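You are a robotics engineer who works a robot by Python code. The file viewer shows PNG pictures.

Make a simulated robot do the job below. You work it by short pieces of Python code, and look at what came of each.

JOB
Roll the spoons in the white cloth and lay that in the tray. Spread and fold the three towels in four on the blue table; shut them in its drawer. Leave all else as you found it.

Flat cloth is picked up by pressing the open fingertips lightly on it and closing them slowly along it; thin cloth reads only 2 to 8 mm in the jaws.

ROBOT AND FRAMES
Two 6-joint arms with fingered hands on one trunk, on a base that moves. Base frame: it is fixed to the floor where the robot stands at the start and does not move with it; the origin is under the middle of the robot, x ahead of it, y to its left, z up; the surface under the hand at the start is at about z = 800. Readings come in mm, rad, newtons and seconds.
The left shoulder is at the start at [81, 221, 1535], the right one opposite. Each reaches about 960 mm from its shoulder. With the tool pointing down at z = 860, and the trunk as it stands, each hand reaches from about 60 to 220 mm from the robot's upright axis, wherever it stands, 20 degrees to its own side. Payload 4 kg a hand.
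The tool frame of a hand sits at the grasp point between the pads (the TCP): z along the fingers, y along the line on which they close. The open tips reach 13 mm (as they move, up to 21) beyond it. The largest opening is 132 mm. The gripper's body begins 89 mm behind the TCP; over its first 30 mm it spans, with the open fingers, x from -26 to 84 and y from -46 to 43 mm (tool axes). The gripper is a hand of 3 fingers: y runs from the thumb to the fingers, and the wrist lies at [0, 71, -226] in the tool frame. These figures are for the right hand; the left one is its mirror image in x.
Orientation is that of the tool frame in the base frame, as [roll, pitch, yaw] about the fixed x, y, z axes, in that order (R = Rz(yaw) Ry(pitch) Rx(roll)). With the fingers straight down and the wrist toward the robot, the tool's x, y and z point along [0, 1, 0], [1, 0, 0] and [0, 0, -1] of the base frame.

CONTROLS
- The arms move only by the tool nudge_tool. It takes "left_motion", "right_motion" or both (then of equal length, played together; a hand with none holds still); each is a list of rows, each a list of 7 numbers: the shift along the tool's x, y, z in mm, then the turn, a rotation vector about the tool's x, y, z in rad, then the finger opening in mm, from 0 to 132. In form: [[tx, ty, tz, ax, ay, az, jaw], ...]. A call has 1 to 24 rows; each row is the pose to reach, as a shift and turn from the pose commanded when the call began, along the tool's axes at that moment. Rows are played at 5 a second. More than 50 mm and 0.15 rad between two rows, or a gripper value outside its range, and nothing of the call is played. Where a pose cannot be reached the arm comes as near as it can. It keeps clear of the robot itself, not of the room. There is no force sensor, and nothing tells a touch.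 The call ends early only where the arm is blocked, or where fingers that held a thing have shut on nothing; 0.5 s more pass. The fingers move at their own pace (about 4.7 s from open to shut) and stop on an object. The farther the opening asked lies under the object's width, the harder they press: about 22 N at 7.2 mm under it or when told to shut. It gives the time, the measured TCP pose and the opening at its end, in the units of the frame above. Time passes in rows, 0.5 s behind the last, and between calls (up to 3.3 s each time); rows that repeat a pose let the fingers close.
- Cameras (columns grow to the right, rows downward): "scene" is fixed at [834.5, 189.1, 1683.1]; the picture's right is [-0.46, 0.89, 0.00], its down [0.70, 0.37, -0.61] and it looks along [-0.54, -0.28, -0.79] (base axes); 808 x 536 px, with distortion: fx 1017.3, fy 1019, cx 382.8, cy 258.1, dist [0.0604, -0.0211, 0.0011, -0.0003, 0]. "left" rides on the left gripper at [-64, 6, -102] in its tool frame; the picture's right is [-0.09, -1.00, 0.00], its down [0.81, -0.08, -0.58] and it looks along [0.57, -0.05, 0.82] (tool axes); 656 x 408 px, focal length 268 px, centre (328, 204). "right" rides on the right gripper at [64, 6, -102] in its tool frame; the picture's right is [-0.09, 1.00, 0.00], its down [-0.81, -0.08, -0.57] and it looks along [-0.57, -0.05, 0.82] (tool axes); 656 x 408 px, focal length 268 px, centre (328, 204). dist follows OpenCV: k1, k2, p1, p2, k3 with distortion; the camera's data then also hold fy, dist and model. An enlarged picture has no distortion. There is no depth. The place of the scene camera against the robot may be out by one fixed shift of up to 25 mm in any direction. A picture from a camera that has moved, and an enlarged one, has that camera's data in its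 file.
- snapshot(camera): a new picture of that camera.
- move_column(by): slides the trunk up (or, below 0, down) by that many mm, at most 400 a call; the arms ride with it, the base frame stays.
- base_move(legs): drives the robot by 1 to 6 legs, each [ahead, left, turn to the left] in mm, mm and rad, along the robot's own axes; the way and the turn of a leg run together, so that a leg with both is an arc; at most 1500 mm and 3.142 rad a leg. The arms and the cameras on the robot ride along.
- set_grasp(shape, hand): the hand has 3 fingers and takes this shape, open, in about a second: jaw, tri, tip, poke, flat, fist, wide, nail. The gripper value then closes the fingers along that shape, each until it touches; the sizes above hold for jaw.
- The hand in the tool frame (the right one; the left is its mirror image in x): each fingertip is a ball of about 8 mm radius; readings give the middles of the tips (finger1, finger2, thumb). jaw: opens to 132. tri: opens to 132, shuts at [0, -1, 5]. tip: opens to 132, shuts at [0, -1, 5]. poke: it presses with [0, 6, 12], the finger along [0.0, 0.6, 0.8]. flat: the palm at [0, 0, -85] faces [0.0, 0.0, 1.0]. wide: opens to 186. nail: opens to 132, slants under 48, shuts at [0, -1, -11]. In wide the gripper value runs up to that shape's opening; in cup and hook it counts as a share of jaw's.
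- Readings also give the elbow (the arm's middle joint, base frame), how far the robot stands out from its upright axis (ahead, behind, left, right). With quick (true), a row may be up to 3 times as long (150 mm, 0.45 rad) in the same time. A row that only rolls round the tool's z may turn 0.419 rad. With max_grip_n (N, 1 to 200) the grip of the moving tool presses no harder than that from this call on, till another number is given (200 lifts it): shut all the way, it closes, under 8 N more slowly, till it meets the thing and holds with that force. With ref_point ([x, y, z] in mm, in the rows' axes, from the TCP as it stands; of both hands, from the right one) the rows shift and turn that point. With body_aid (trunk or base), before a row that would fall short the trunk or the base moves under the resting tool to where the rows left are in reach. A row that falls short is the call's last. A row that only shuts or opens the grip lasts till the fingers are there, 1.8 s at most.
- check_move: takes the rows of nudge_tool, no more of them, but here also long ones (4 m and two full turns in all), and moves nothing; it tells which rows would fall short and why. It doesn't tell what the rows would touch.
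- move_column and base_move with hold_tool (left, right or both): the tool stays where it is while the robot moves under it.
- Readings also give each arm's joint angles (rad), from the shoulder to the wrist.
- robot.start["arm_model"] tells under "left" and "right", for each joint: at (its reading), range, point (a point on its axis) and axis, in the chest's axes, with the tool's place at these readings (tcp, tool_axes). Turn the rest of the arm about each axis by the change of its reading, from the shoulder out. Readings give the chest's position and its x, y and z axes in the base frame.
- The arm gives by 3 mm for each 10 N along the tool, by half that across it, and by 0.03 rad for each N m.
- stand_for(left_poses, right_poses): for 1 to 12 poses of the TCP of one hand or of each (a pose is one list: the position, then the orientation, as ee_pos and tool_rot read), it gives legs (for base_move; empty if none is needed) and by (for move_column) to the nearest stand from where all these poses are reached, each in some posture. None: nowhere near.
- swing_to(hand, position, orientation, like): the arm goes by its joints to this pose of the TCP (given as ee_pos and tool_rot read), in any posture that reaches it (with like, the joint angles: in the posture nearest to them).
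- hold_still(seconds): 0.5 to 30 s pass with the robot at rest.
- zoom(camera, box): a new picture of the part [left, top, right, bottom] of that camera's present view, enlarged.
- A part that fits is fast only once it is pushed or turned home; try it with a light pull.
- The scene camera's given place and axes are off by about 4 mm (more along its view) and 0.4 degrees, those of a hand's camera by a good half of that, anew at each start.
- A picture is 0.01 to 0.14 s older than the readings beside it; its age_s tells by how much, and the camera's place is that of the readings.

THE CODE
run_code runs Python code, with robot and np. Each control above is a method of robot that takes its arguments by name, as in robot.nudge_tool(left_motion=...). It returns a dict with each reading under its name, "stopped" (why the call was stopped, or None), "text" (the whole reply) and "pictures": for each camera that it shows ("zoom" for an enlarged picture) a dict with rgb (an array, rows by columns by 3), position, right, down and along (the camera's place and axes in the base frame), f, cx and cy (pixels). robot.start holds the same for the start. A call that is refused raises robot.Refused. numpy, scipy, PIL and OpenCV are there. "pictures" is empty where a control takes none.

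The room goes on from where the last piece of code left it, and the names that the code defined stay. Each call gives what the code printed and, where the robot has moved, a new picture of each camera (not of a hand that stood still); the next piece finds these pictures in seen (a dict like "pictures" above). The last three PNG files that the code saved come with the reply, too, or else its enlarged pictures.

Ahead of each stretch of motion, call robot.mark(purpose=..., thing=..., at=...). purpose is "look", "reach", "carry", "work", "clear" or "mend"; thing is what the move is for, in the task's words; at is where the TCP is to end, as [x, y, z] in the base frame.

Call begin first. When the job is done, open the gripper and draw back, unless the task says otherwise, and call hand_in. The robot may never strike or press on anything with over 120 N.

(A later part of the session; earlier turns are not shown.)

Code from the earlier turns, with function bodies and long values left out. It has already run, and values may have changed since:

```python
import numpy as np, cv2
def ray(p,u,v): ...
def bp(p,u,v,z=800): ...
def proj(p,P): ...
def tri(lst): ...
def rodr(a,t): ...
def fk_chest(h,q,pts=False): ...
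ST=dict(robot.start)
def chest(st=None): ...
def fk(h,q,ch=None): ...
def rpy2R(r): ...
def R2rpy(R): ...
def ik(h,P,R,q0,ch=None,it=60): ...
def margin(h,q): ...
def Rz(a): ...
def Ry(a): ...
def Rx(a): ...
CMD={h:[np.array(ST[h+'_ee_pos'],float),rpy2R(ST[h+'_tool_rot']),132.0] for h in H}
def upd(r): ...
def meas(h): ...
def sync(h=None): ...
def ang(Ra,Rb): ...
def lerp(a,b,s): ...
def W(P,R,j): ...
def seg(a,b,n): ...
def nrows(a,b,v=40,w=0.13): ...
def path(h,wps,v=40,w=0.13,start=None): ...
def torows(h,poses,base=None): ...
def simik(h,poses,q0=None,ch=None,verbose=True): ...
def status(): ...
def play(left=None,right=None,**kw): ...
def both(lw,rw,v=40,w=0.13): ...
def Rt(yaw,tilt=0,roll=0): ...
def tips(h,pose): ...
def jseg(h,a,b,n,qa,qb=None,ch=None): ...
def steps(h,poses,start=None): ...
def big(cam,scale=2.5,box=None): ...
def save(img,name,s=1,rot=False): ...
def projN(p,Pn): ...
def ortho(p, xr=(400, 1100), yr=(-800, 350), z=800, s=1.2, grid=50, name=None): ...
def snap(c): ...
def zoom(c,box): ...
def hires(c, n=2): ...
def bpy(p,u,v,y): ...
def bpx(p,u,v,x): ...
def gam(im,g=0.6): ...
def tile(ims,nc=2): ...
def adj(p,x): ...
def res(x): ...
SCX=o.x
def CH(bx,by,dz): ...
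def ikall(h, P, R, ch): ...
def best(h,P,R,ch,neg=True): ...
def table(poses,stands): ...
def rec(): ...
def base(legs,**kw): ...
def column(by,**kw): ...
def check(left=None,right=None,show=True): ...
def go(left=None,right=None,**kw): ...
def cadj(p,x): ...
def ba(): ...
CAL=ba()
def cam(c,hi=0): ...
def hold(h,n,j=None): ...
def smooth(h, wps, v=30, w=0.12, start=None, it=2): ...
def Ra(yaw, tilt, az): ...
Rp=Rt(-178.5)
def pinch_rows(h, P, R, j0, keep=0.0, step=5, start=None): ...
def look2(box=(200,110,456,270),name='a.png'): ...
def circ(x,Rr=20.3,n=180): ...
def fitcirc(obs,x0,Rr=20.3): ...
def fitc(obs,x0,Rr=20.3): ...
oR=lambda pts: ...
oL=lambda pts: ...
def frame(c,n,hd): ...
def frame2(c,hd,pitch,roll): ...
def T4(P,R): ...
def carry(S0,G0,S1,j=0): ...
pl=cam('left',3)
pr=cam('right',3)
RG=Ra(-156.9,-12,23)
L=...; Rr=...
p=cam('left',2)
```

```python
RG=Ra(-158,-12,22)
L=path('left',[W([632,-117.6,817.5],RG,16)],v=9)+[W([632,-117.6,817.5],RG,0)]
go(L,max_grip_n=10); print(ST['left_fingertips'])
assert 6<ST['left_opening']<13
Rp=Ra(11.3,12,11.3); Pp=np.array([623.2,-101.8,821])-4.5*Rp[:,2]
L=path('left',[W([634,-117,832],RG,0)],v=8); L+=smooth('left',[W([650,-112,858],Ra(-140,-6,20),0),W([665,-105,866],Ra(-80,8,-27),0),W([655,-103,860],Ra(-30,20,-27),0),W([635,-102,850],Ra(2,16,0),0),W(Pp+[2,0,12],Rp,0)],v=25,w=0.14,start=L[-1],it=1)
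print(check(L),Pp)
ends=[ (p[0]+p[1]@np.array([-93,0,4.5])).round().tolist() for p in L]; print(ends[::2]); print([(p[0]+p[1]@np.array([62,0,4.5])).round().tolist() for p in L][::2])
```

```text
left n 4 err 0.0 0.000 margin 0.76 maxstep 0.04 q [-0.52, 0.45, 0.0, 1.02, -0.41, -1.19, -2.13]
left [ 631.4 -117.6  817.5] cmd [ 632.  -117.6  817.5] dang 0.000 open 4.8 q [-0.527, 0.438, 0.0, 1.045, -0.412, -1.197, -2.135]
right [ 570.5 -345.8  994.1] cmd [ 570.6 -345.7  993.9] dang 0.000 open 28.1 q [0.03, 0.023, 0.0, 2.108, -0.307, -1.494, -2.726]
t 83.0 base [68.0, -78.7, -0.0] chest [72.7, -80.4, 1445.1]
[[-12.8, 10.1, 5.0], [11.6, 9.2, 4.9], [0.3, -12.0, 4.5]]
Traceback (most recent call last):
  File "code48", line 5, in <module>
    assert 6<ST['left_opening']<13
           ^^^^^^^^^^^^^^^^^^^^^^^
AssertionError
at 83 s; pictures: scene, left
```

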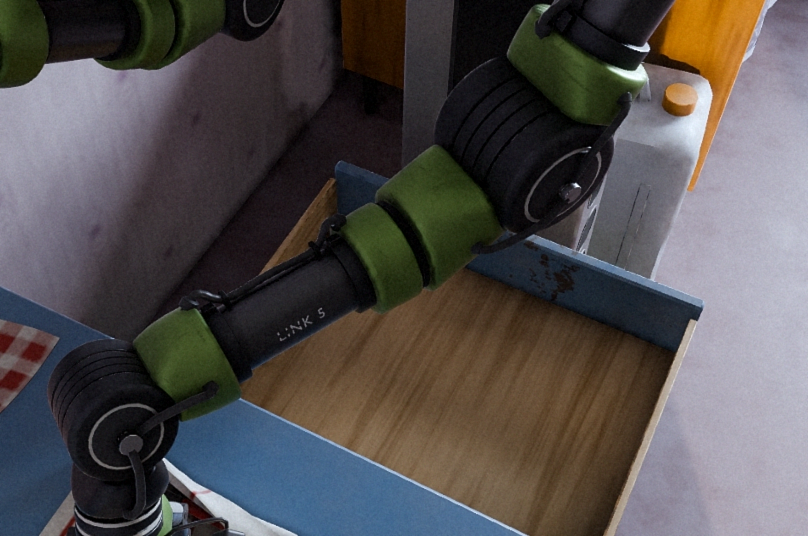

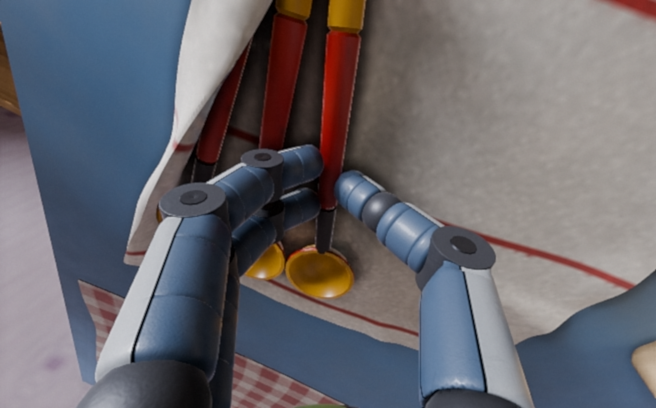

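```python
Rp=Ra(11.3,12,11.3); Pp=np.array([623.2,-101.8,821])-4.5*Rp[:,2]
L=path('left',[W([634,-117,832],RG,0)],v=6); L+=smooth('left',[W([650,-112,858],Ra(-140,-6,20),0),W([665,-105,866],Ra(-80,8,-27),0),W([655,-103,860],Ra(-30,20,-27),0),W([635,-102,850],Ra(2,16,0),0),W(Pp+[2,0,12],Rp,0)],v=25,w=0.14,start=L[-1],it=1)
ends=np.array([p[0]+p[1]@np.array([-93,0,4.5]) for p in L]); bw=np.array([p[0]+p[1]@np.array([62,0,4.5]) for p in L]); print(ends[::3],bw[::3])
if check(L) and ends[4:-2,2].min()>828: go(L[:3]); print(ST['left_fingertips']); go(L[3:])
```

```text
[[ 597.   -31.5  817.9]
 [ 595.   -33.5  837.7]
 [ 583.   -48.5  856.3]
 [ 570.2  -77.2  854.2]
 [ 571.1 -110.6  851.9]
 [ 578.9 -143.5  849.8]
 [ 594.7 -171.1  851.1]
 [ 616.7 -189.6  852.6]
 [ 637.9 -195.1  845.5]] [[ 655.  -175.2  817.9]
 [ 667.7 -170.4  835.3]
 [ 697.2 -153.3  853.3]
 [ 715.8 -130.   859.7]
 [ 725.2 -103.3  866.3]
 [ 718.9  -79.2  866.6]
 [ 701.8  -59.6  861.6]
 [ 674.5  -45.7  853.7]
 [ 634.9  -40.1  844.2]]
left n 27 err 0.0 0.000 margin 0.07 maxstep 0.15 q [-0.45, 0.5, 0.0, 1.0, 0.3, -1.89, 0.68]
left n 3 err 0.0 0.000 margin 0.78 maxstep 0.02 q [-0.52, 0.45, 0.0, 1.07, -0.4, -1.23, -2.16]
STOPPED stopped in row 3 (left hand): the held thing left the tool; the commanded pose is now the measured one
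t: 84.4
left_ee_pos: [633.5, -117.3, 832.5]
left_tool_rot: [2.932, 0.0, -1.187]
left_opening: 0.0
left_shape: jaw
left_fingertips: [[-12.1, 4.0, 4.2], [12.6, 4.4, 3.5], [0.8, -4.3, 1.9]]
left_joint angles: [-0.525, 0.435, 0.0, 1.096, -0.403, -1.237, -2.157]
left_elbow: [316.0, 44.9, 1121.0]
right_ee_pos: [570.5, -345.8, 994.2]
right_tool_rot: [3.142, 0.005, -2.091]
right_opening: 28.1
right_shape: jaw
right_fingertips: [[12.4, 23.1, 5.0], [-11.7, 21.4, 5.4], [-0.1, -22.8, 4.0]]
right_joint angles: [0.03, 0.023, 0.0, 2.108, -0.307, -1.494, -2.726]
right_elbow: [196.0, -302.0, 1071.0]
left joints allow a turn about the tool's z of: [0.698, -1.047]
trunk travel left (down, up): [-698.0, 142.0]
robot x, y, heading: [68.0, -78.7, -0.0]
stands out: [640.0, 290.0, 320.0, 350.0]
chest position: [72.8, -80.4, 1445.1]
chest axes: [[1.0, 0.0006, -0.0024], [-0.0006, 1.0, 0.0007], [0.0024, -0.0007, 1.0]]
stopped in row 3 (left hand): the held thing left the tool; the commanded pose is now the measured one
left [ 633.5 -117.3  832.5] cmd [ 634. -117.  832.] dang 0.000 open 0.0 q [-0.525, 0.435, 0.0, 1.096, -0.403, -1.237, -2.157]
right [ 570.5 -345.8  994.2] cmd [ 570.6 -345.7  993.9] dang 0.000 open 28.1 q [0.03, 0.023, 0.0, 2.108, -0.307, -1.494, -2.726]
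t 84.4 base [68.0, -78.7, -0.0] chest [72.8, -80.4, 1445.1]
[[-12.1, 4.0, 4.2], [12.6, 4.4, 3.5], [0.8, -4.3, 1.9]]
left n 24 err 0.0 0.000 margin 0.07 maxstep 0.15 q [-0.45, 0.5, 0.0, 1.0, 0.3, -1.89, 0.68]
left [ 623.9 -101.8  837.9] cmd [ 624.3 -102.   837.4] dang 0.004 open 0.0 q [-0.45, 0.485, 0.0, 1.031, 0.304, -1.899, 0.693]
right [ 570.5 -345.7  994.3] cmd [ 570.6 -345.7  993.9] dang 0.000 open 28.1 q [0.03, 0.023, 0.0, 2.11, -0.307, -1.494, -2.726]
t 89.8 base [68.0, -78.7, -0.0] chest [72.9, -80.4, 1445.1]
at 90 s; pictures: scene, left
```

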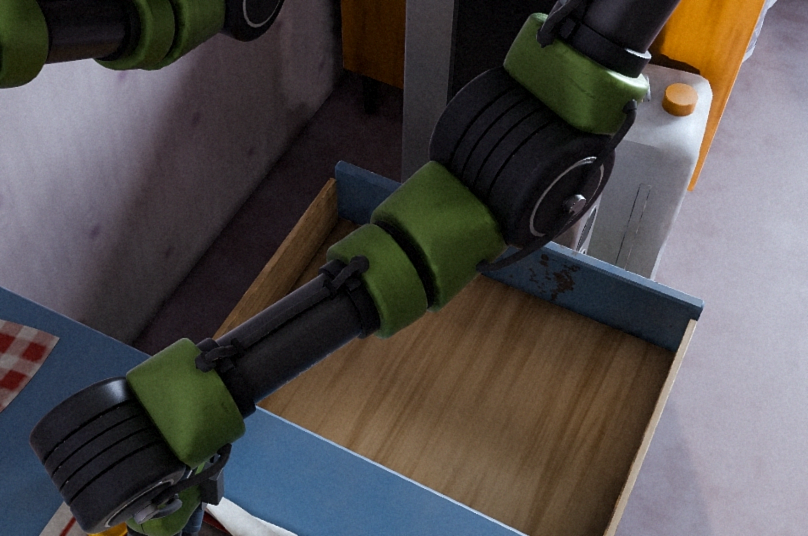

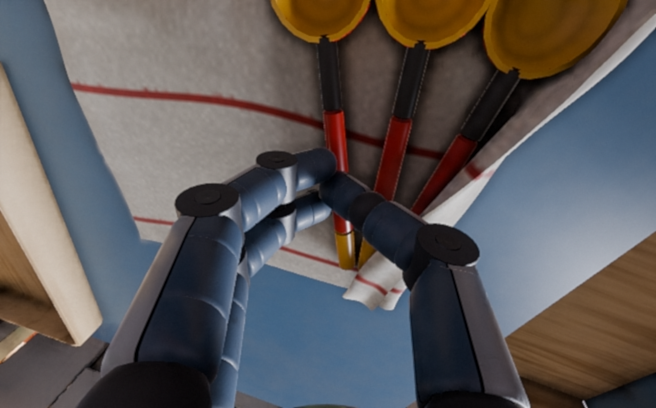

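```python
_go=go
def go(left=None,right=None,**kw):
    r=_go(left,right,**kw)
    if r['stopped']:
        sync(); raise RuntimeError('stopped: '+str(r['stopped']))
    return r
p=cam('left',2); save(gam(ortho(p,(560,700),(-220,0),z=811,s=4,grid=20)),'a.png')
for P,R in (([640,-115,816],Ra(22,4,22)),([650,-112,816],Ra(22,4,22)),([650,-112,835],Ra(22,8,22))):
    q=best('left',P,R,chest()); print(q if q is None else (np.round(q,2).tolist(),margin('left',q)))
```

```text
([-0.41, 0.73, 0.0, 0.51, 0.44, -1.7, 0.75], np.float64(0.3059424489835194))
([-0.4, 0.82, 0.0, 0.33, 0.43, -1.63, 0.7], np.float64(0.2994120167642827))
([-0.42, 0.66, 0.0, 0.72, 0.4, -1.77, 0.8], np.float64(0.23728042770060997))
at 90 s; pictures: a.png
```

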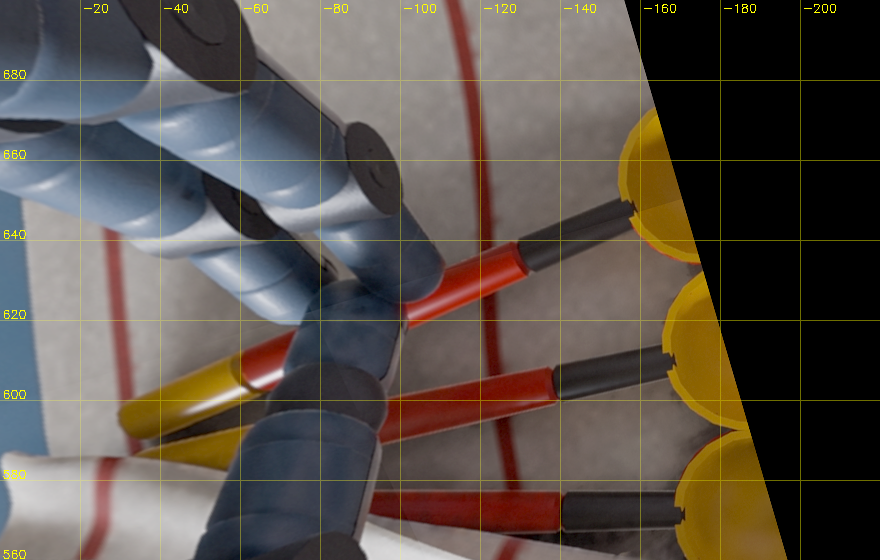

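```python
RG=Ra(22,4,22); n=np.array([.927,.375,0]); g=np.array([630.3,-116,0]); Z=lambda z:np.array([0,0,z])
L=path('left',[W(g+3.5*n+Z(834),Ra(22,7,22),20)],v=10,w=0.08); L+=path('left',[W(g+3.5*n+Z(821.5),RG,20),W(g+11*n+Z(819),RG,20),W(g+17*n+Z(816),RG,20)],v=5,start=L[-1])
L+=[W(g+17*n+Z(816),RG,0)]
go(L); print(ST['left_fingertips'])
```

```text
left n 11 err 0.0 0.000 margin 0.14 maxstep 0.09 q [-0.4, 0.76, 0.0, 0.45, 0.43, -1.68, 0.73]
left [ 645.5 -109.8  816. ] cmd [ 646.1 -109.6  816. ] dang 0.005 open 5.7 q [-0.4, 0.733, 0.0, 0.517, 0.435, -1.709, 0.745]
right [ 570.5 -345.8  994.2] cmd [ 570.6 -345.7  993.9] dang 0.000 open 28.1 q [0.03, 0.023, 0.0, 2.11, -0.307, -1.494, -2.726]
t 93.4 base [68.0, -78.7, -0.0] chest [73.1, -80.5, 1445.1]
[[-11.8, 8.5, 4.5], [12.3, 11.0, 4.7], [0.2, -12.3, 4.3]]
at 93 s; pictures: scene, left
```

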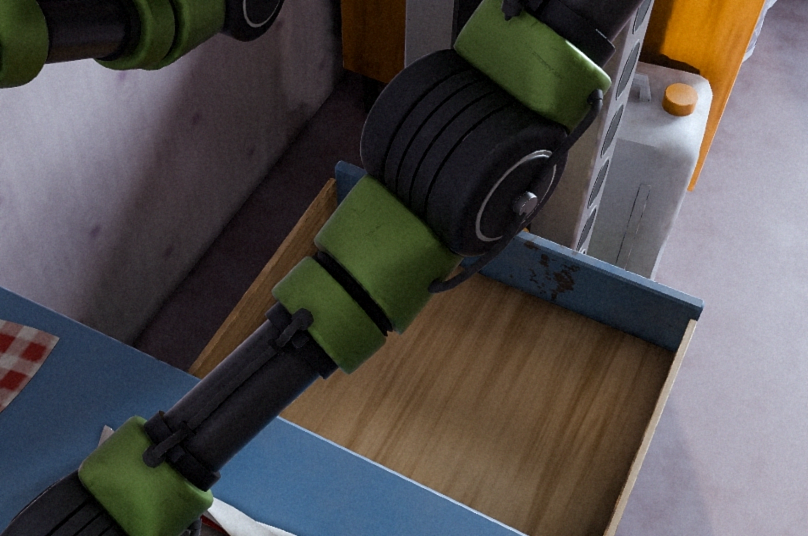

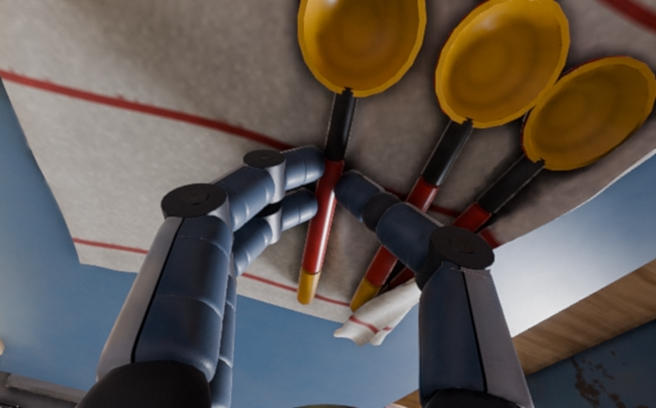

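```python
r=go(hold('left',2,0),max_grip_n=15); print(ST['left_fingertips'])
z=cadj(zoom('left',[260,120,400,240]),CAL['left']); zr=cadj(zoom('right',[300,200,450,300]),CAL['right'])
save(tile([gam(z['rgb']),gam(zr['rgb'],0.5)]),'a.png')
```

```text
left n 2 err 0.0 0.000 margin 0.33 maxstep 0.06 q [-0.4, 0.76, 0.0, 0.45, 0.43, -1.68, 0.73]
left [ 645.8 -109.9  816.2] cmd [ 646.1 -109.6  816. ] dang 0.003 open 5.3 q [-0.4, 0.733, 0.0, 0.517, 0.435, -1.709, 0.745]
right [ 570.5 -345.8  994.3] cmd [ 570.6 -345.7  993.9] dang 0.000 open 28.1 q [0.03, 0.023, 0.0, 2.11, -0.307, -1.494, -2.726]
t 94.5 base [68.0, -78.7, -0.0] chest [73.2, -80.5, 1445.1]
[[-11.8, 8.5, 4.5], [12.3, 11.0, 4.7], [-0.2, -10.8, 2.9]]
at 95 s; pictures: scene, a.png
```

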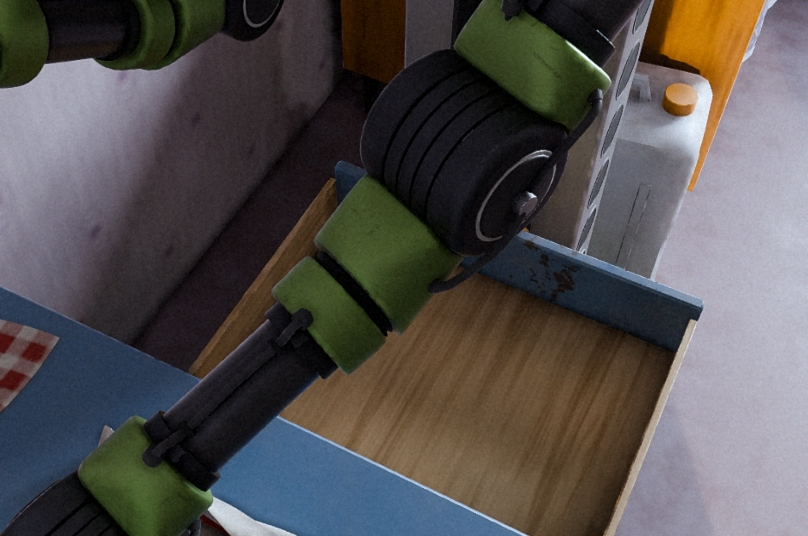

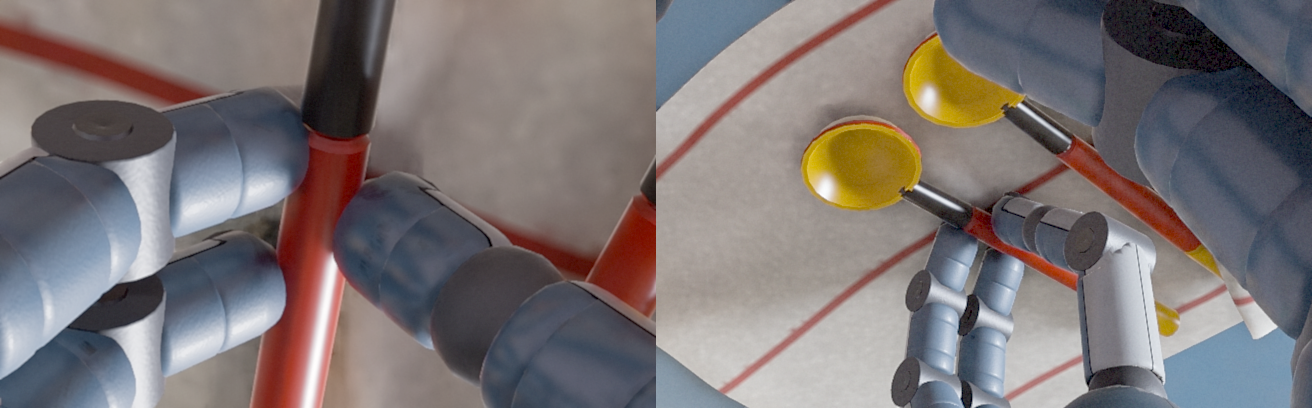

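```python
P=CMD['left'][0].copy(); P[2]=813.5
go([W(CMD['left'][0],RG,13),W(P,RG,13),W(P,RG,13),W(P,RG,0),W(P,RG,0)],max_grip_n=10); print(ST['left_fingertips'])
go(path('left',[W(P+[1,0,18],Ra(22,5,22),0)],v=6)); print(ST['left_fingertips'])
```

```text
left n 5 err 0.0 0.000 margin 0.32 maxstep 0.06 q [-0.4, 0.77, 0.0, 0.42, 0.43, -1.66, 0.72]
left [ 644.9 -109.7  815.2] cmd [ 646.1 -109.6  813.5] dang 0.005 open 7.0 q [-0.4, 0.735, 0.0, 0.508, 0.435, -1.705, 0.742]
right [ 570.4 -345.8  994.4] cmd [ 570.6 -345.7  993.9] dang 0.001 open 28.1 q [0.03, 0.023, 0.0, 2.11, -0.307, -1.494, -2.726]
t 97.2 base [68.0, -78.7, -0.0] chest [72.7, -80.5, 1445.1]
[[-12.4, 9.8, 4.3], [12.3, 11.0, 4.7], [-0.1, -12.1, 3.0]]
left n 4 err 0.0 0.000 margin 0.24 maxstep 0.06 q [-0.4, 0.7, 0.0, 0.63, 0.43, -1.77, 0.77]
left [ 645.7 -110.   832.7] cmd [ 647.1 -109.6  831.5] dang 0.003 open 7.0 q [-0.405, 0.667, 0.0, 0.695, 0.431, -1.792, 0.794]
right [ 570.5 -345.7  994.3] cmd [ 570.6 -345.7  993.9] dang 0.000 open 28.1 q [0.03, 0.023, 0.0, 2.11, -0.307, -1.494, -2.726]
t 98.5 base [68.0, -78.7, -0.0] chest [73.2, -80.3, 1445.1]
[[-12.4, 9.8, 4.3], [12.3, 11.0, 4.7], [-0.1, -12.1, 3.0]]
at 98 s; pictures: scene, left
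```

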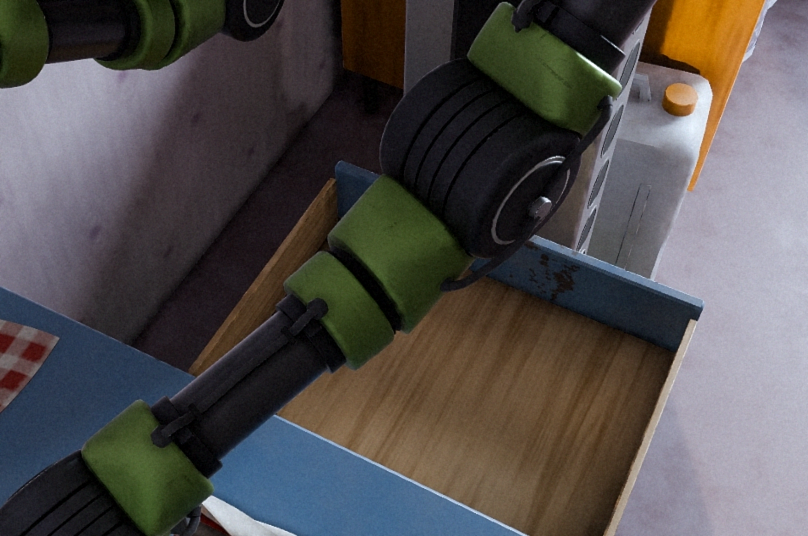

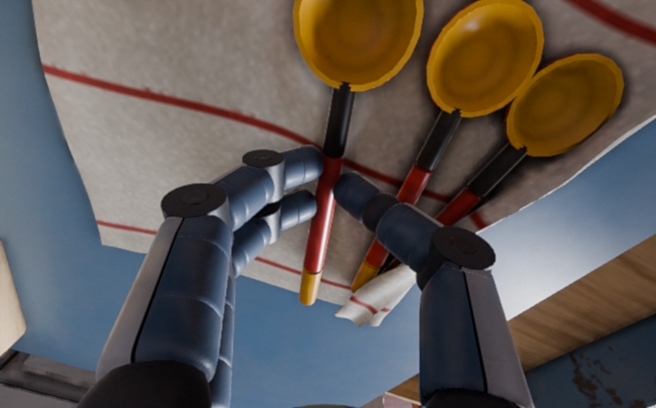

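```python
def intool(h,p,u,v,zt):
    P,R=meas(h); o,d=ray(p,u,v); o=R.T@(o-P); d=R.T@d; return o+d*(zt-o[2])/d[2]
p=cam('left'); br=intool('left',p,334,157,4.5); ry=intool('left',p,311.5,272,6); nk=intool('left',p,344.5,88,2); print(br,ry,nk)
ax=(ry-nk); skew=np.degrees(np.arctan2(ax[1],ax[0])); bowl_t=nk-19*ax/np.linalg.norm(ax); print('skew',skew,'bowl',bowl_t)
# handle direction (bowl to end) wanted 281.3; tool x direction = yaw+90, tool skew turns the other way in the base
yawp=281.3+skew-90-360; Rp=Ra(yawp,-4,yawp+180); print(yawp)
Pp=np.array([611,-41,0])-Rp@bowl_t; Pp[2]=821; print(Pp)
L=smooth('left',[W([655,-108,860],Ra(15,16,0),0),W([665,-105,870],Ra(-30,20,-27),0),W([670,-105,872],Ra(-80,7,-27),0),W([650,-103,864],Ra(-140,0,0),0),W(Pp+[3,0,28],Rp,0),W(Pp+[1,0,14],Rp,0)],v=25,w=0.145,it=1)
bw=np.array([p[0]+p[1]@bowl_t for p in L]); print(bw[::3])
robot.mark(purpose='carry',thing='turned spoon onto the white cloth',at=[float(v) for v in Pp])
go(L)
p=cam('left',2); save(gam(ortho(p,(540,680),(-230,20),z=811,s=4,grid=20)),'a.png')
```

```text
[-17.1  -1.6   4.5] [60.7  3.8  6. ] [-46.3  -2.4   2. ]
skew 3.3075487291994645 bowl [-65.2  -3.5   1.3]
-165.3924512708005
[ 624.2 -105.   821. ]
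[[ 668.5 -171.8  846.4]
 [ 655.  -172.2  864.2]
 [ 635.8 -164.7  866. ]
 [ 619.2 -149.7  864.1]
 [ 608.4 -129.   863.1]
 [ 602.6 -104.3  863.6]
 [ 600.1  -78.5  862.8]
 [ 606.8  -56.6  862.7]
 [ 611.7  -44.4  855.3]
 [ 612.   -41.   833.5]]
left n 28 err 0.0 0.000 margin 0.06 maxstep 0.18 q [-0.55, 0.32, 0.0, 1.26, -0.48, -1.16, -2.23]
left [ 623.9 -104.8  835.9] cmd [ 625.2 -105.   835. ] dang 0.004 open 7.0 q [-0.555, 0.309, 0.0, 1.278, -0.482, -1.166, -2.232]
right [ 570.6 -345.7  994.3] cmd [ 570.6 -345.7  993.9] dang 0.000 open 28.1 q [0.03, 0.023, 0.0, 2.108, -0.307, -1.494, -2.726]
t 105.1 base [68.0, -78.7, -0.0] chest [72.6, -80.4, 1445.2]
at 105 s; pictures: scene, left, a.png
```

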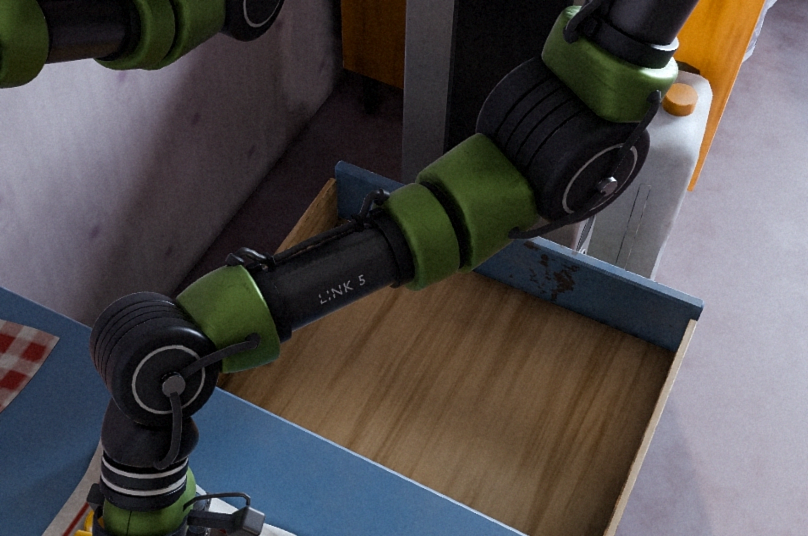

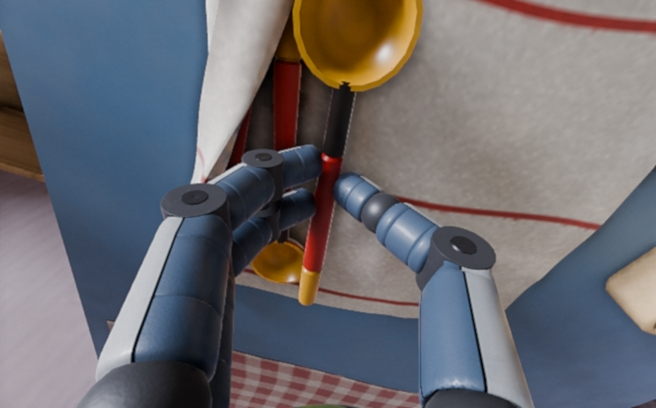

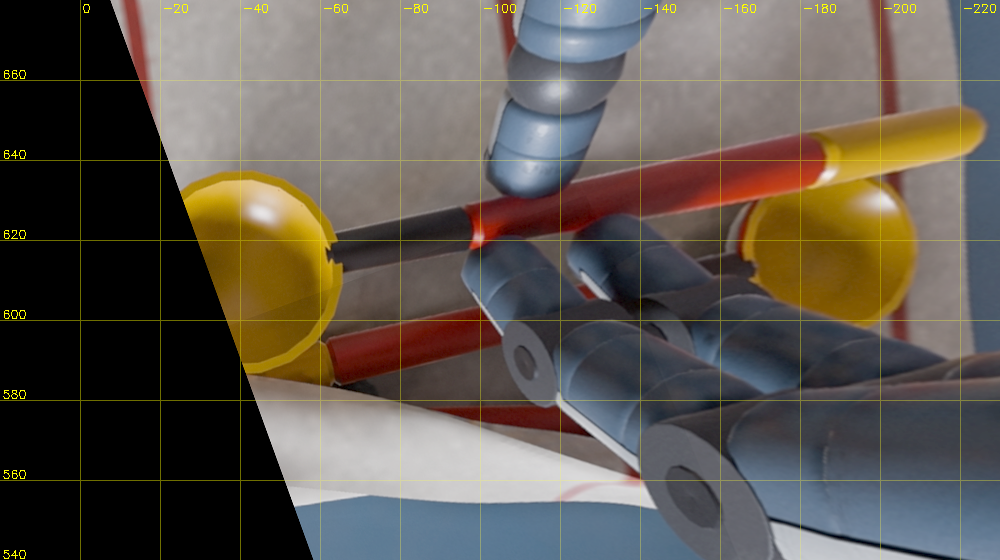

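```python
L=path('left',[W([629.5,-104.5,827],Rp,0),W([629.5,-104.5,819],Rp,0)],v=5)+[W([630.5,-104.3,819],Rp,14),W([632,-104,820],Rp,14)]
go(L)
robot.mark(purpose='mend',thing='near spoon, to nest it in the middle one',at=[570.5,-146,815])
RG=Ra(-180,4,0)
go(smooth('left',[W([631,-105,845],Rp,14),W([592,-140,862],RG,14),W([584,-146,856],RG,14)],v=22,it=1))
p=cam('left',2); pr=cam('right',3); save(gam(np.vstack([ortho(p,(540,680),(-230,20),z=812,s=4,grid=20),ortho(pr,(540,680),(-230,20),z=812,s=4,grid=20)])),'a.png')
```

```text
left n 6 err 0.0 0.000 margin 0.77 maxstep 0.05 q [-0.54, 0.34, 0.0, 1.18, -0.49, -1.1, -2.21]
left [ 630.6 -103.9  821.1] cmd [ 632. -104.  820.] dang 0.004 open 13.5 q [-0.546, 0.332, 0.0, 1.203, -0.49, -1.115, -2.211]
right [ 570.5 -345.7  994.3] cmd [ 570.6 -345.7  993.9] dang 0.000 open 28.1 q [0.03, 0.023, 0.0, 2.108, -0.307, -1.494, -2.726]
t 106.8 base [68.0, -78.7, -0.0] chest [72.6, -80.4, 1445.1]
left n 6 err 0.0 0.000 margin 0.65 maxstep 0.07 q [-0.69, 0.19, 0.0, 1.47, -0.52, -1.08, -2.34]
left [ 582.8 -145.8  856.8] cmd [ 584. -146.  856.] dang 0.005 open 13.9 q [-0.695, 0.178, 0.0, 1.487, -0.531, -1.086, -2.334]
right [ 570.5 -345.7  994.3] cmd [ 570.6 -345.7  993.9] dang 0.000 open 28.1 q [0.03, 0.024, 0.0, 2.108, -0.307, -1.494, -2.726]
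t 109.0 base [68.0, -78.7, -0.0] chest [72.2, -80.4, 1445.1]
at 109 s; pictures: scene, left, a.png
```

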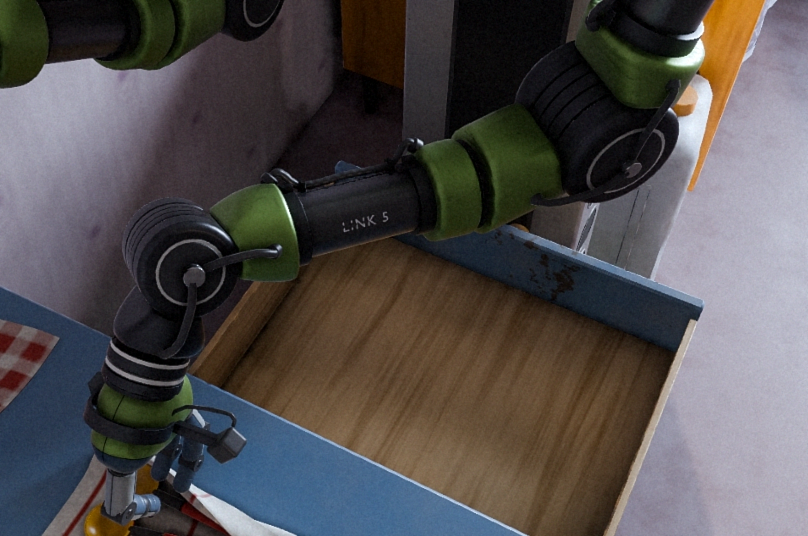

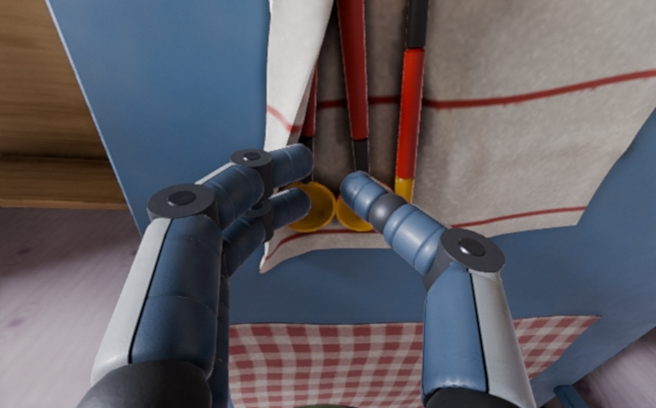

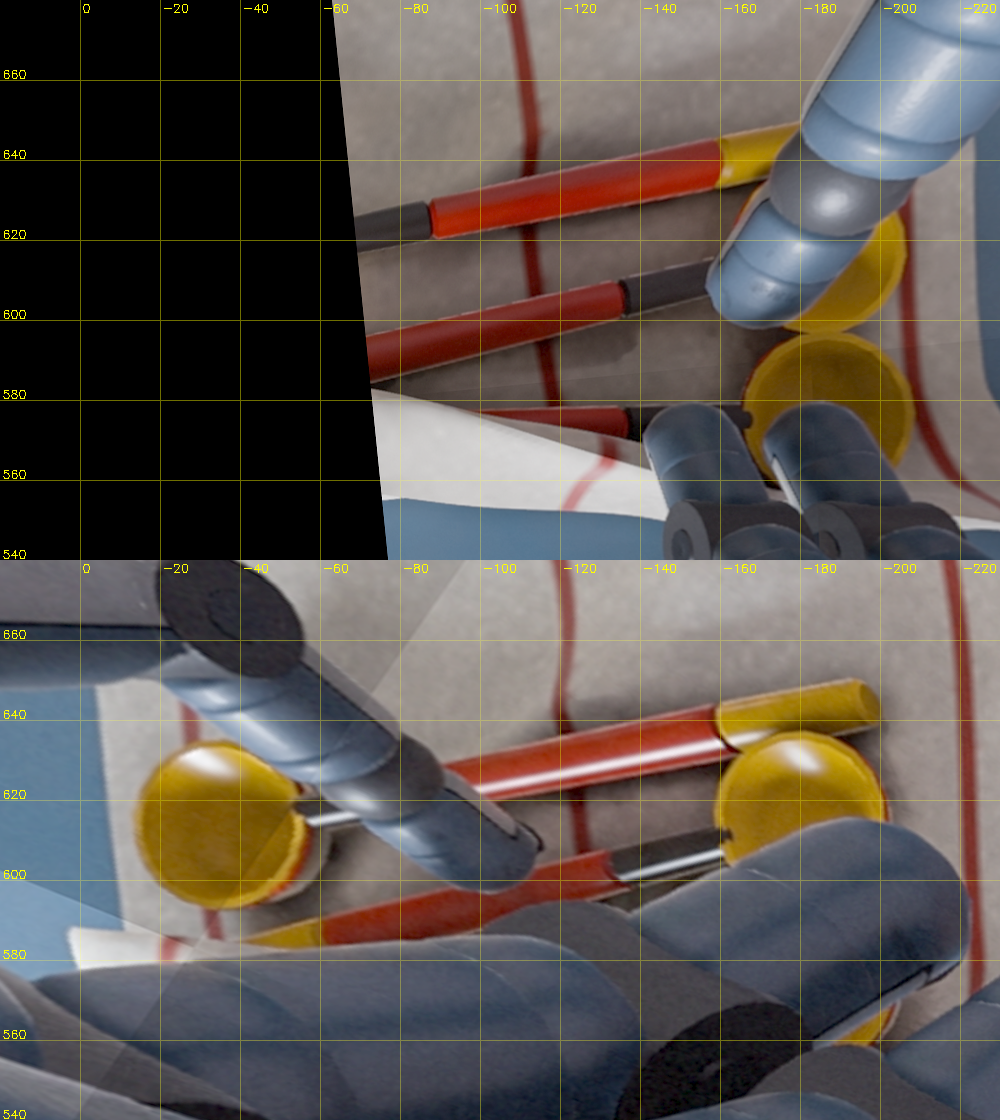

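```python
RG=Ra(-177.7,8,2.3)
L=path('left',[W([592,-142,840],RG,14),W([591,-142,832],RG,14),W([574,-143,831.5],RG,14),W([571.5,-143,825],RG,14),W([572,-143,816],RG,14)],v=8)
go(L); print(ST['left_fingertips'])
z=cadj(zoom('left',[220,100,440,280]),CAL['left']); zs=adj(zoom('scene',[60,416,300,536]),SCX)
save(tile([gam(z['rgb']),gam(zs['rgb'],0.5)]),'a.png')
```

```text
left n 11 err 0.0 0.000 margin 0.70 maxstep 0.04 q [-0.73, 0.14, 0.0, 1.39, -0.67, -0.98, -2.15]
left [ 571.6 -143.   817.6] cmd [ 572. -143.  816.] dang 0.004 open 13.9 q [-0.735, 0.136, 0.0, 1.408, -0.672, -0.988, -2.154]
right [ 570.6 -345.7  994.3] cmd [ 570.6 -345.7  993.9] dang 0.000 open 28.1 q [0.03, 0.024, 0.0, 2.107, -0.307, -1.494, -2.726]
t 111.6 base [68.0, -78.7, -0.0] chest [72.2, -80.4, 1445.2]
[[-12.4, 14.5, 5.9], [11.7, 14.5, 5.3], [0.2, -15.7, 4.1]]
at 112 s; pictures: scene, left, a.png
```

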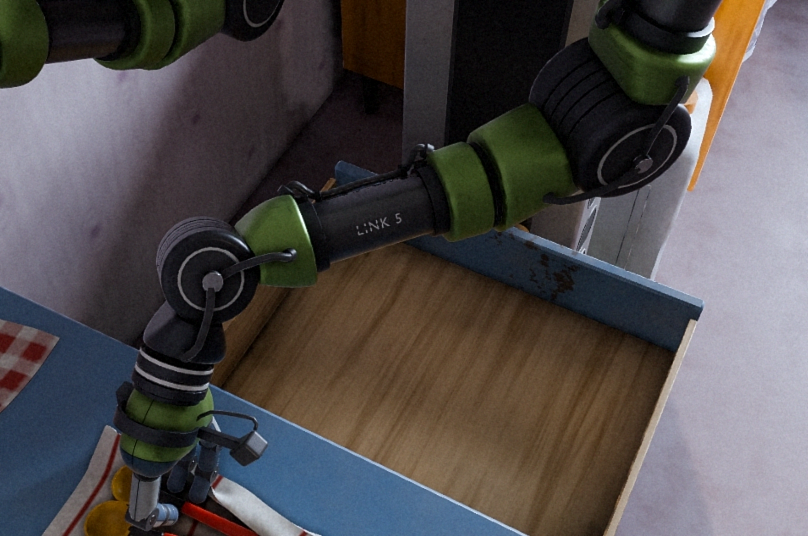

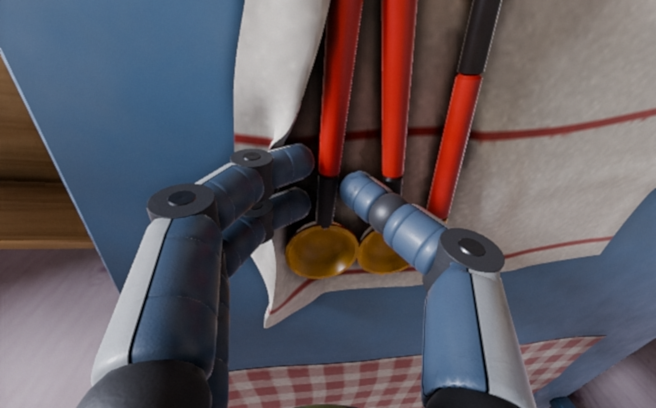

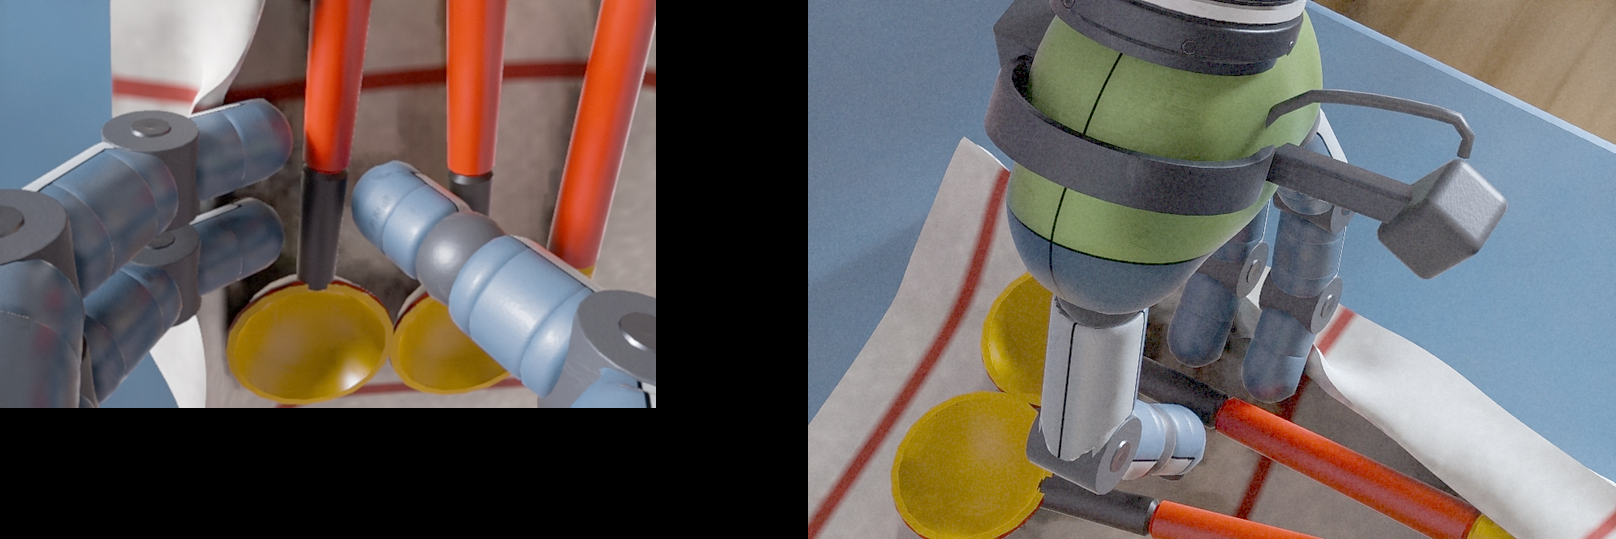

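```python
P=np.array([573.5,-143,816.3])
go([W(P,RG,14),W(P,RG,0),W(P,RG,0)],max_grip_n=10); print(ST['left_fingertips'])
p=cam('left'); Pm,Rm=meas('left')
nk=bp(p,*[326,224],812.5); print(nk)
G0=T4(CMD['left'][0],CMD['left'][1]); S0=frame2([575.5,-186,814],92.3,0,0)
B=smooth('left',[carry(S0,G0,frame2([575.5,-186,836],92.3,6,0)),carry(S0,G0,frame2([595,-185,840],99,7,0)),carry(S0,G0,frame2([617,-183,836],107.5,7,0))],v=7,it=1)
go(B[:3]); print(ST['left_fingertips'])
```

```text
left n 3 err 0.0 0.000 margin 0.85 maxstep 0.02 q [-0.73, 0.15, 0.0, 1.39, -0.67, -0.98, -2.15]
left [ 572.8 -143.2  817.5] cmd [ 573.5 -143.   816.3] dang 0.004 open 4.4 q [-0.733, 0.14, 0.0, 1.403, -0.672, -0.986, -2.154]
right [ 570.5 -345.7  994.3] cmd [ 570.6 -345.7  993.9] dang 0.000 open 28.1 q [0.03, 0.024, 0.0, 2.107, -0.307, -1.494, -2.726]
t 113.0 base [68.0, -78.7, -0.0] chest [72.1, -80.4, 1445.2]
[[-11.6, 9.5, 6.3], [12.1, 9.6, 4.5], [0.2, -11.0, 3.8]]
[ 577.1 -165.1  812.5]
left n 3 err 0.0 0.000 margin 0.83 maxstep 0.04 q [-0.69, 0.11, 0.0, 1.48, -0.59, -0.95, -2.17]
left [ 574.3 -143.1  833.8] cmd [ 574.7 -143.   832.6] dang 0.005 open 4.4 q [-0.698, 0.099, 0.0, 1.497, -0.595, -0.96, -2.169]
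right [ 570.5 -345.7  994.3] cmd [ 570.6 -345.7  993.9] dang 0.000 open 28.1 q [0.03, 0.024, 0.0, 2.107, -0.307, -1.494, -2.726]
t 114.7 base [68.0, -78.7, -0.0] chest [72.1, -80.3, 1445.1]
[[-11.6, 9.5, 6.3], [12.1, 9.6, 4.5], [0.2, -11.0, 3.8]]
at 115 s; pictures: scene, left
```

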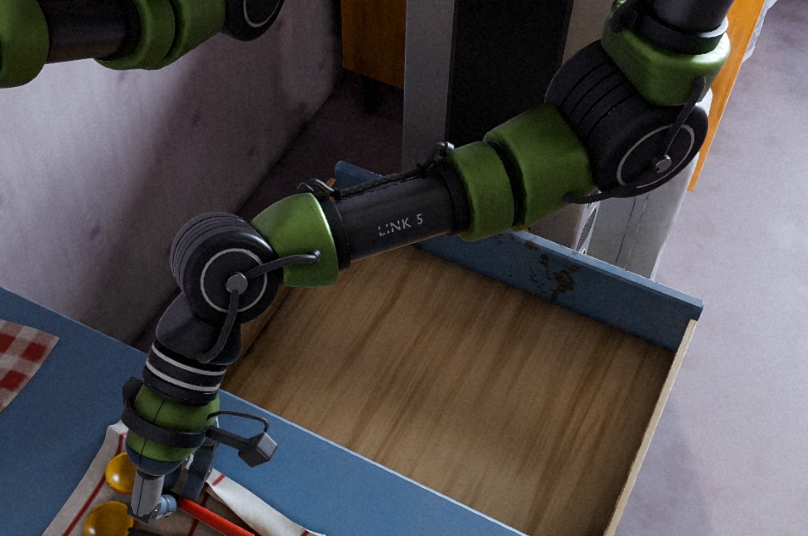

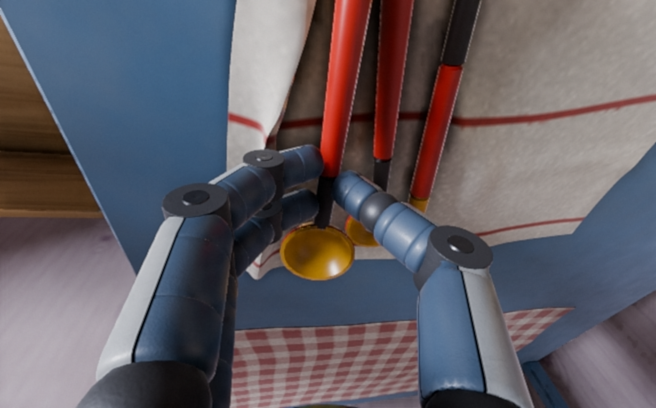

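```python
p=cam('left'); bt=intool('left',p,317,251,3); h1=intool('left',p,327,176,4.5); h2=intool('left',p,352,2,6); print(bt,h1,h2)
b2r=bp(p,382,158,812); h22=bp(p,397,2,811); d2=(h22-b2r); d2[2]=0; d2/=np.linalg.norm(d2); bowl2=b2r-48.5*d2; print(b2r,h22,np.degrees(np.arctan2(d2[1],d2[0])),bowl2)
P,R=CMD['left'][:2]; hd=R@(h2-h1); hdd=np.degrees(np.arctan2(hd[1],hd[0])); c0=P+R@bt; print(c0,hdd)
G0=T4(P,R); S0=frame2(c0,hdd,5,0); tg=np.degrees(np.arctan2(d2[1],d2[0]))+5
B=smooth('left',[carry(S0,G0,frame2([c0[0]+8,c0[1],839],hdd+3,7,0)),carry(S0,G0,frame2([bowl2[0]-8,bowl2[1],840],tg-3,7,0)),carry(S0,G0,frame2([bowl2[0],bowl2[1],835],tg,6,0))],v=8,it=1)
go(B)
z=cadj(zoom('left',[220,140,440,320]),CAL['left']); zs=adj(zoom('scene',[40,436,240,536]),SCX); zr=cadj(zoom('right',[280,170,440,270]),CAL['right'])
save(tile([gam(z['rgb']),gam(zs['rgb'],0.5),gam(zr['rgb'])]),'a.png')
```

```text
[39.9  0.6  3. ] [-6.9 -0.6  4.5] [-71.4  -2.9   6. ]
[ 606.8 -134.9  812. ] [593.7 -70.4 811. ] 101.46158485407362 [ 616.4 -182.5  812. ]
[ 576.5 -182.9  833.4] 90.65833341182426
left n 5 err 0.0 0.000 margin 0.89 maxstep 0.06 q [-0.7, 0.21, 0.0, 1.35, -0.73, -1.09, -1.88]
left [ 602.9 -144.5  833.8] cmd [ 603.8 -144.5  833.5] dang 0.004 open 4.4 q [-0.705, 0.206, 0.0, 1.363, -0.737, -1.101, -1.88]
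right [ 570.7 -345.9  994.1] cmd [ 570.6 -345.7  993.9] dang 0.000 open 28.1 q [0.03, 0.024, 0.0, 2.108, -0.307, -1.494, -2.726]
t 116.2 base [68.0, -78.7, -0.0] chest [72.6, -80.7, 1445.1]
at 116 s; pictures: scene, left, a.png
```

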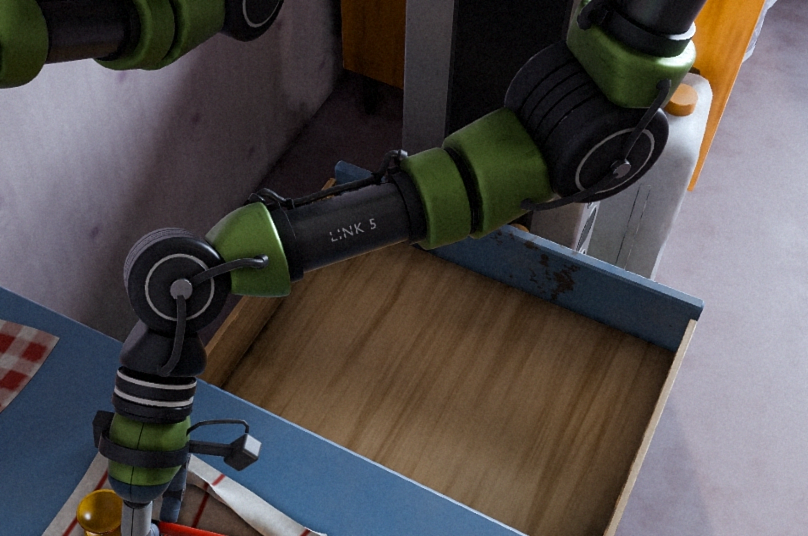

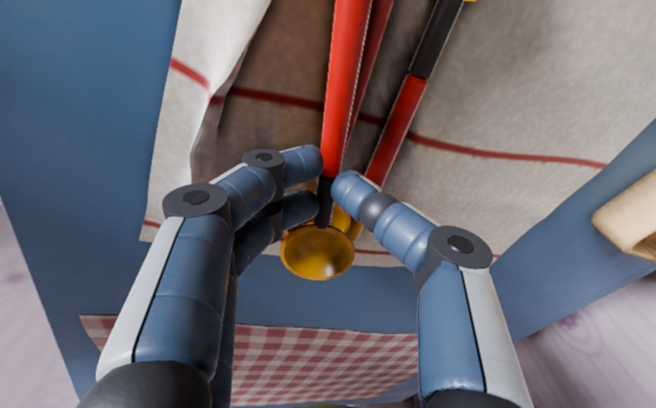

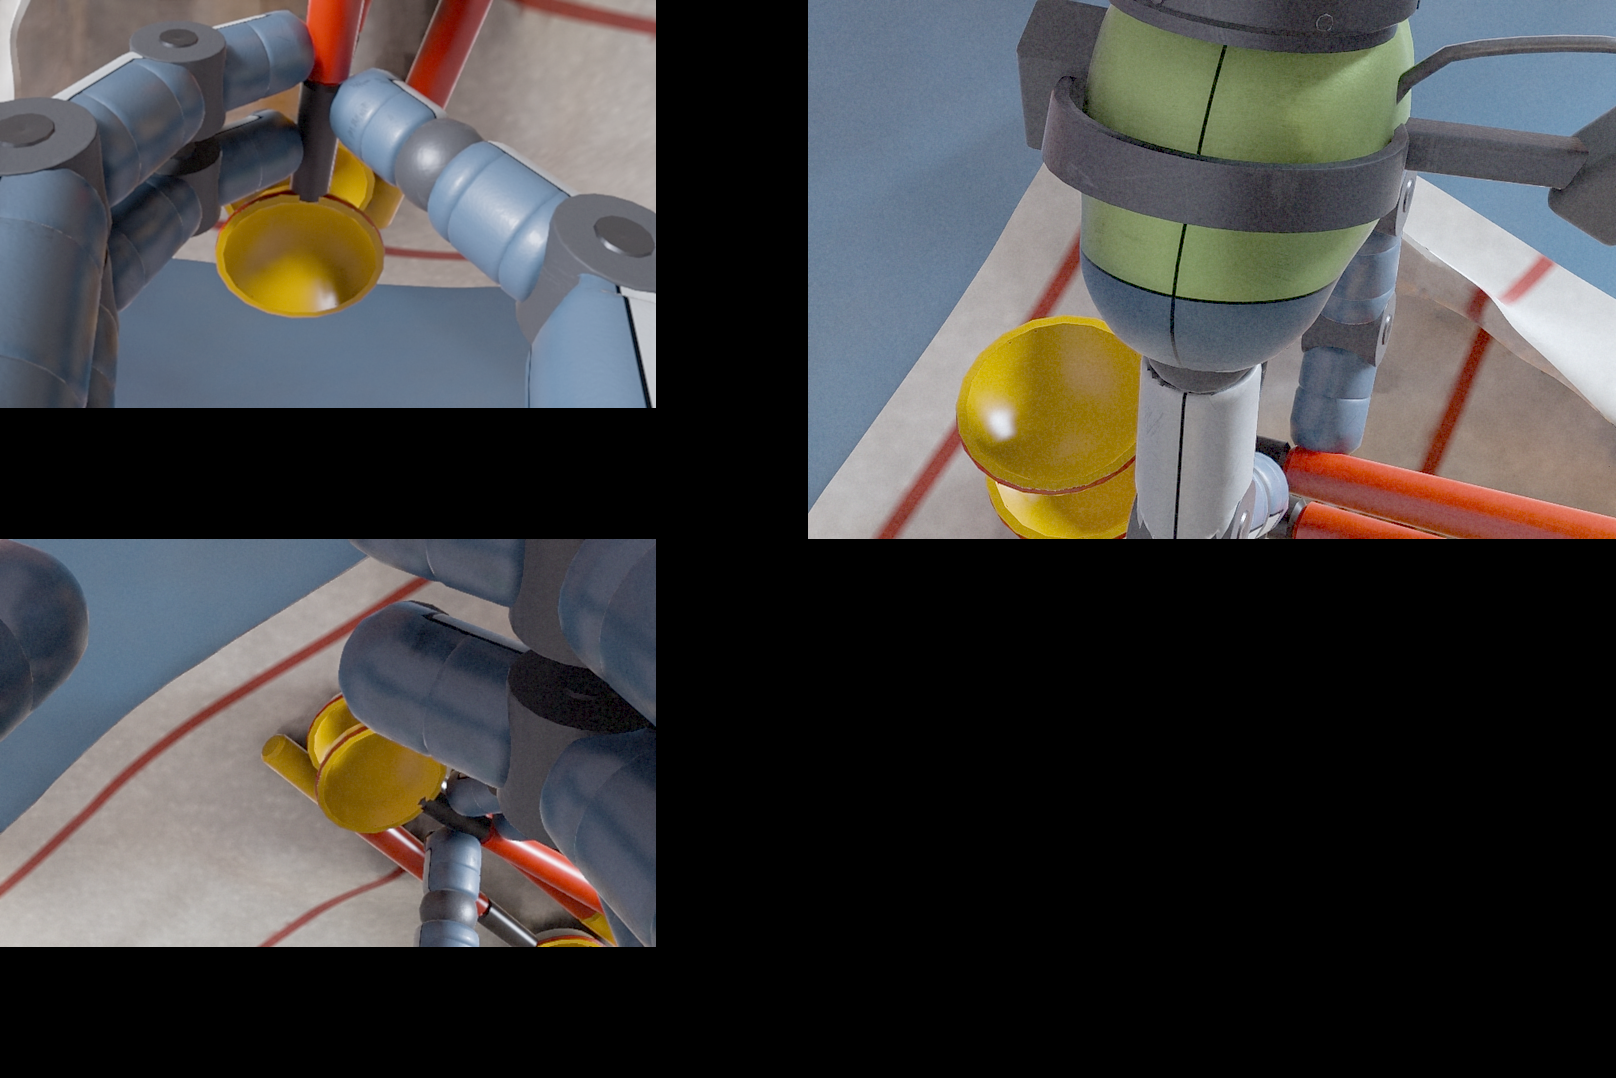

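```python
P,R,_=CMD['left']
go(path('left',[W(P+[1,0,-7],R,0)],v=4)+[W(P+[1,0,-7],R,14)])
robot.mark(purpose='reach',thing='near hem of the white cloth',at=[570,-8,820])
L,Rr=both([W(P+[0,4,22],R,14),W([575,0,880],Rt(-170),30)],[W([565,-335,994],Rt(155),30),W([540,-235,1010],Rt(177),30)],v=35)
go(L,Rr); column(-130,hold_tool='left'); CMD['left'][2]=30; CMD['right'][2]=30
pl=cam('left',3); pr=cam('right',3)
a=ortho(pl,(480,700),(-280,50),z=812,s=2.4,grid=20); b=ortho(pr,(480,700),(-280,50),z=812,s=2.4,grid=20)
save(gam(np.hstack([a,b])),'a.png'); save(gam(np.vstack([pl['rgb'][300:1200,400:1600],pr['rgb'][100:1000,400:1600]])),'b.png')
```

```text
left n 3 err 0.0 0.000 margin 0.92 maxstep 0.03 q [-0.7, 0.22, 0.0, 1.32, -0.74, -1.08, -1.86]
left [ 604.  -144.9  827. ] cmd [ 604.8 -144.5  826.5] dang 0.005 open 12.3 q [-0.703, 0.211, 0.0, 1.335, -0.744, -1.084, -1.864]
right [ 570.6 -345.8  994.3] cmd [ 570.6 -345.7  993.9] dang 0.000 open 28.1 q [0.03, 0.024, 0.0, 2.108, -0.307, -1.494, -2.726]
t 117.6 base [68.0, -78.7, -0.0] chest [72.3, -80.4, 1445.1]
left n 6 err 0.0 0.000 margin 0.47 maxstep 0.12 q [-0.41, 0.02, 0.0, 1.76, -0.39, -1.2, -2.53]
right n 6 err 0.0 0.000 margin 0.08 maxstep 0.06 q [-0.21, -0.03, 0.0, 2.21, -0.17, -1.51, -2.92]
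left [573.8   0.8 880.6] cmd [575.   0. 880.] dang 0.003 open 29.4 q [-0.408, 0.01, 0.0, 1.777, -0.387, -1.201, -2.525]
right [ 539.6 -234.2 1010. ] cmd [ 540. -235. 1010.] dang 0.000 open 29.6 q [-0.215, -0.037, 0.0, 2.225, -0.171, -1.508, -2.923]
t 119.4 base [68.0, -78.7, -0.0] chest [72.0, -79.6, 1445.1]
column None [71.8, -79.7, 1315.7]
at 122 s; pictures: scene, right, left, a.png, b.png
```

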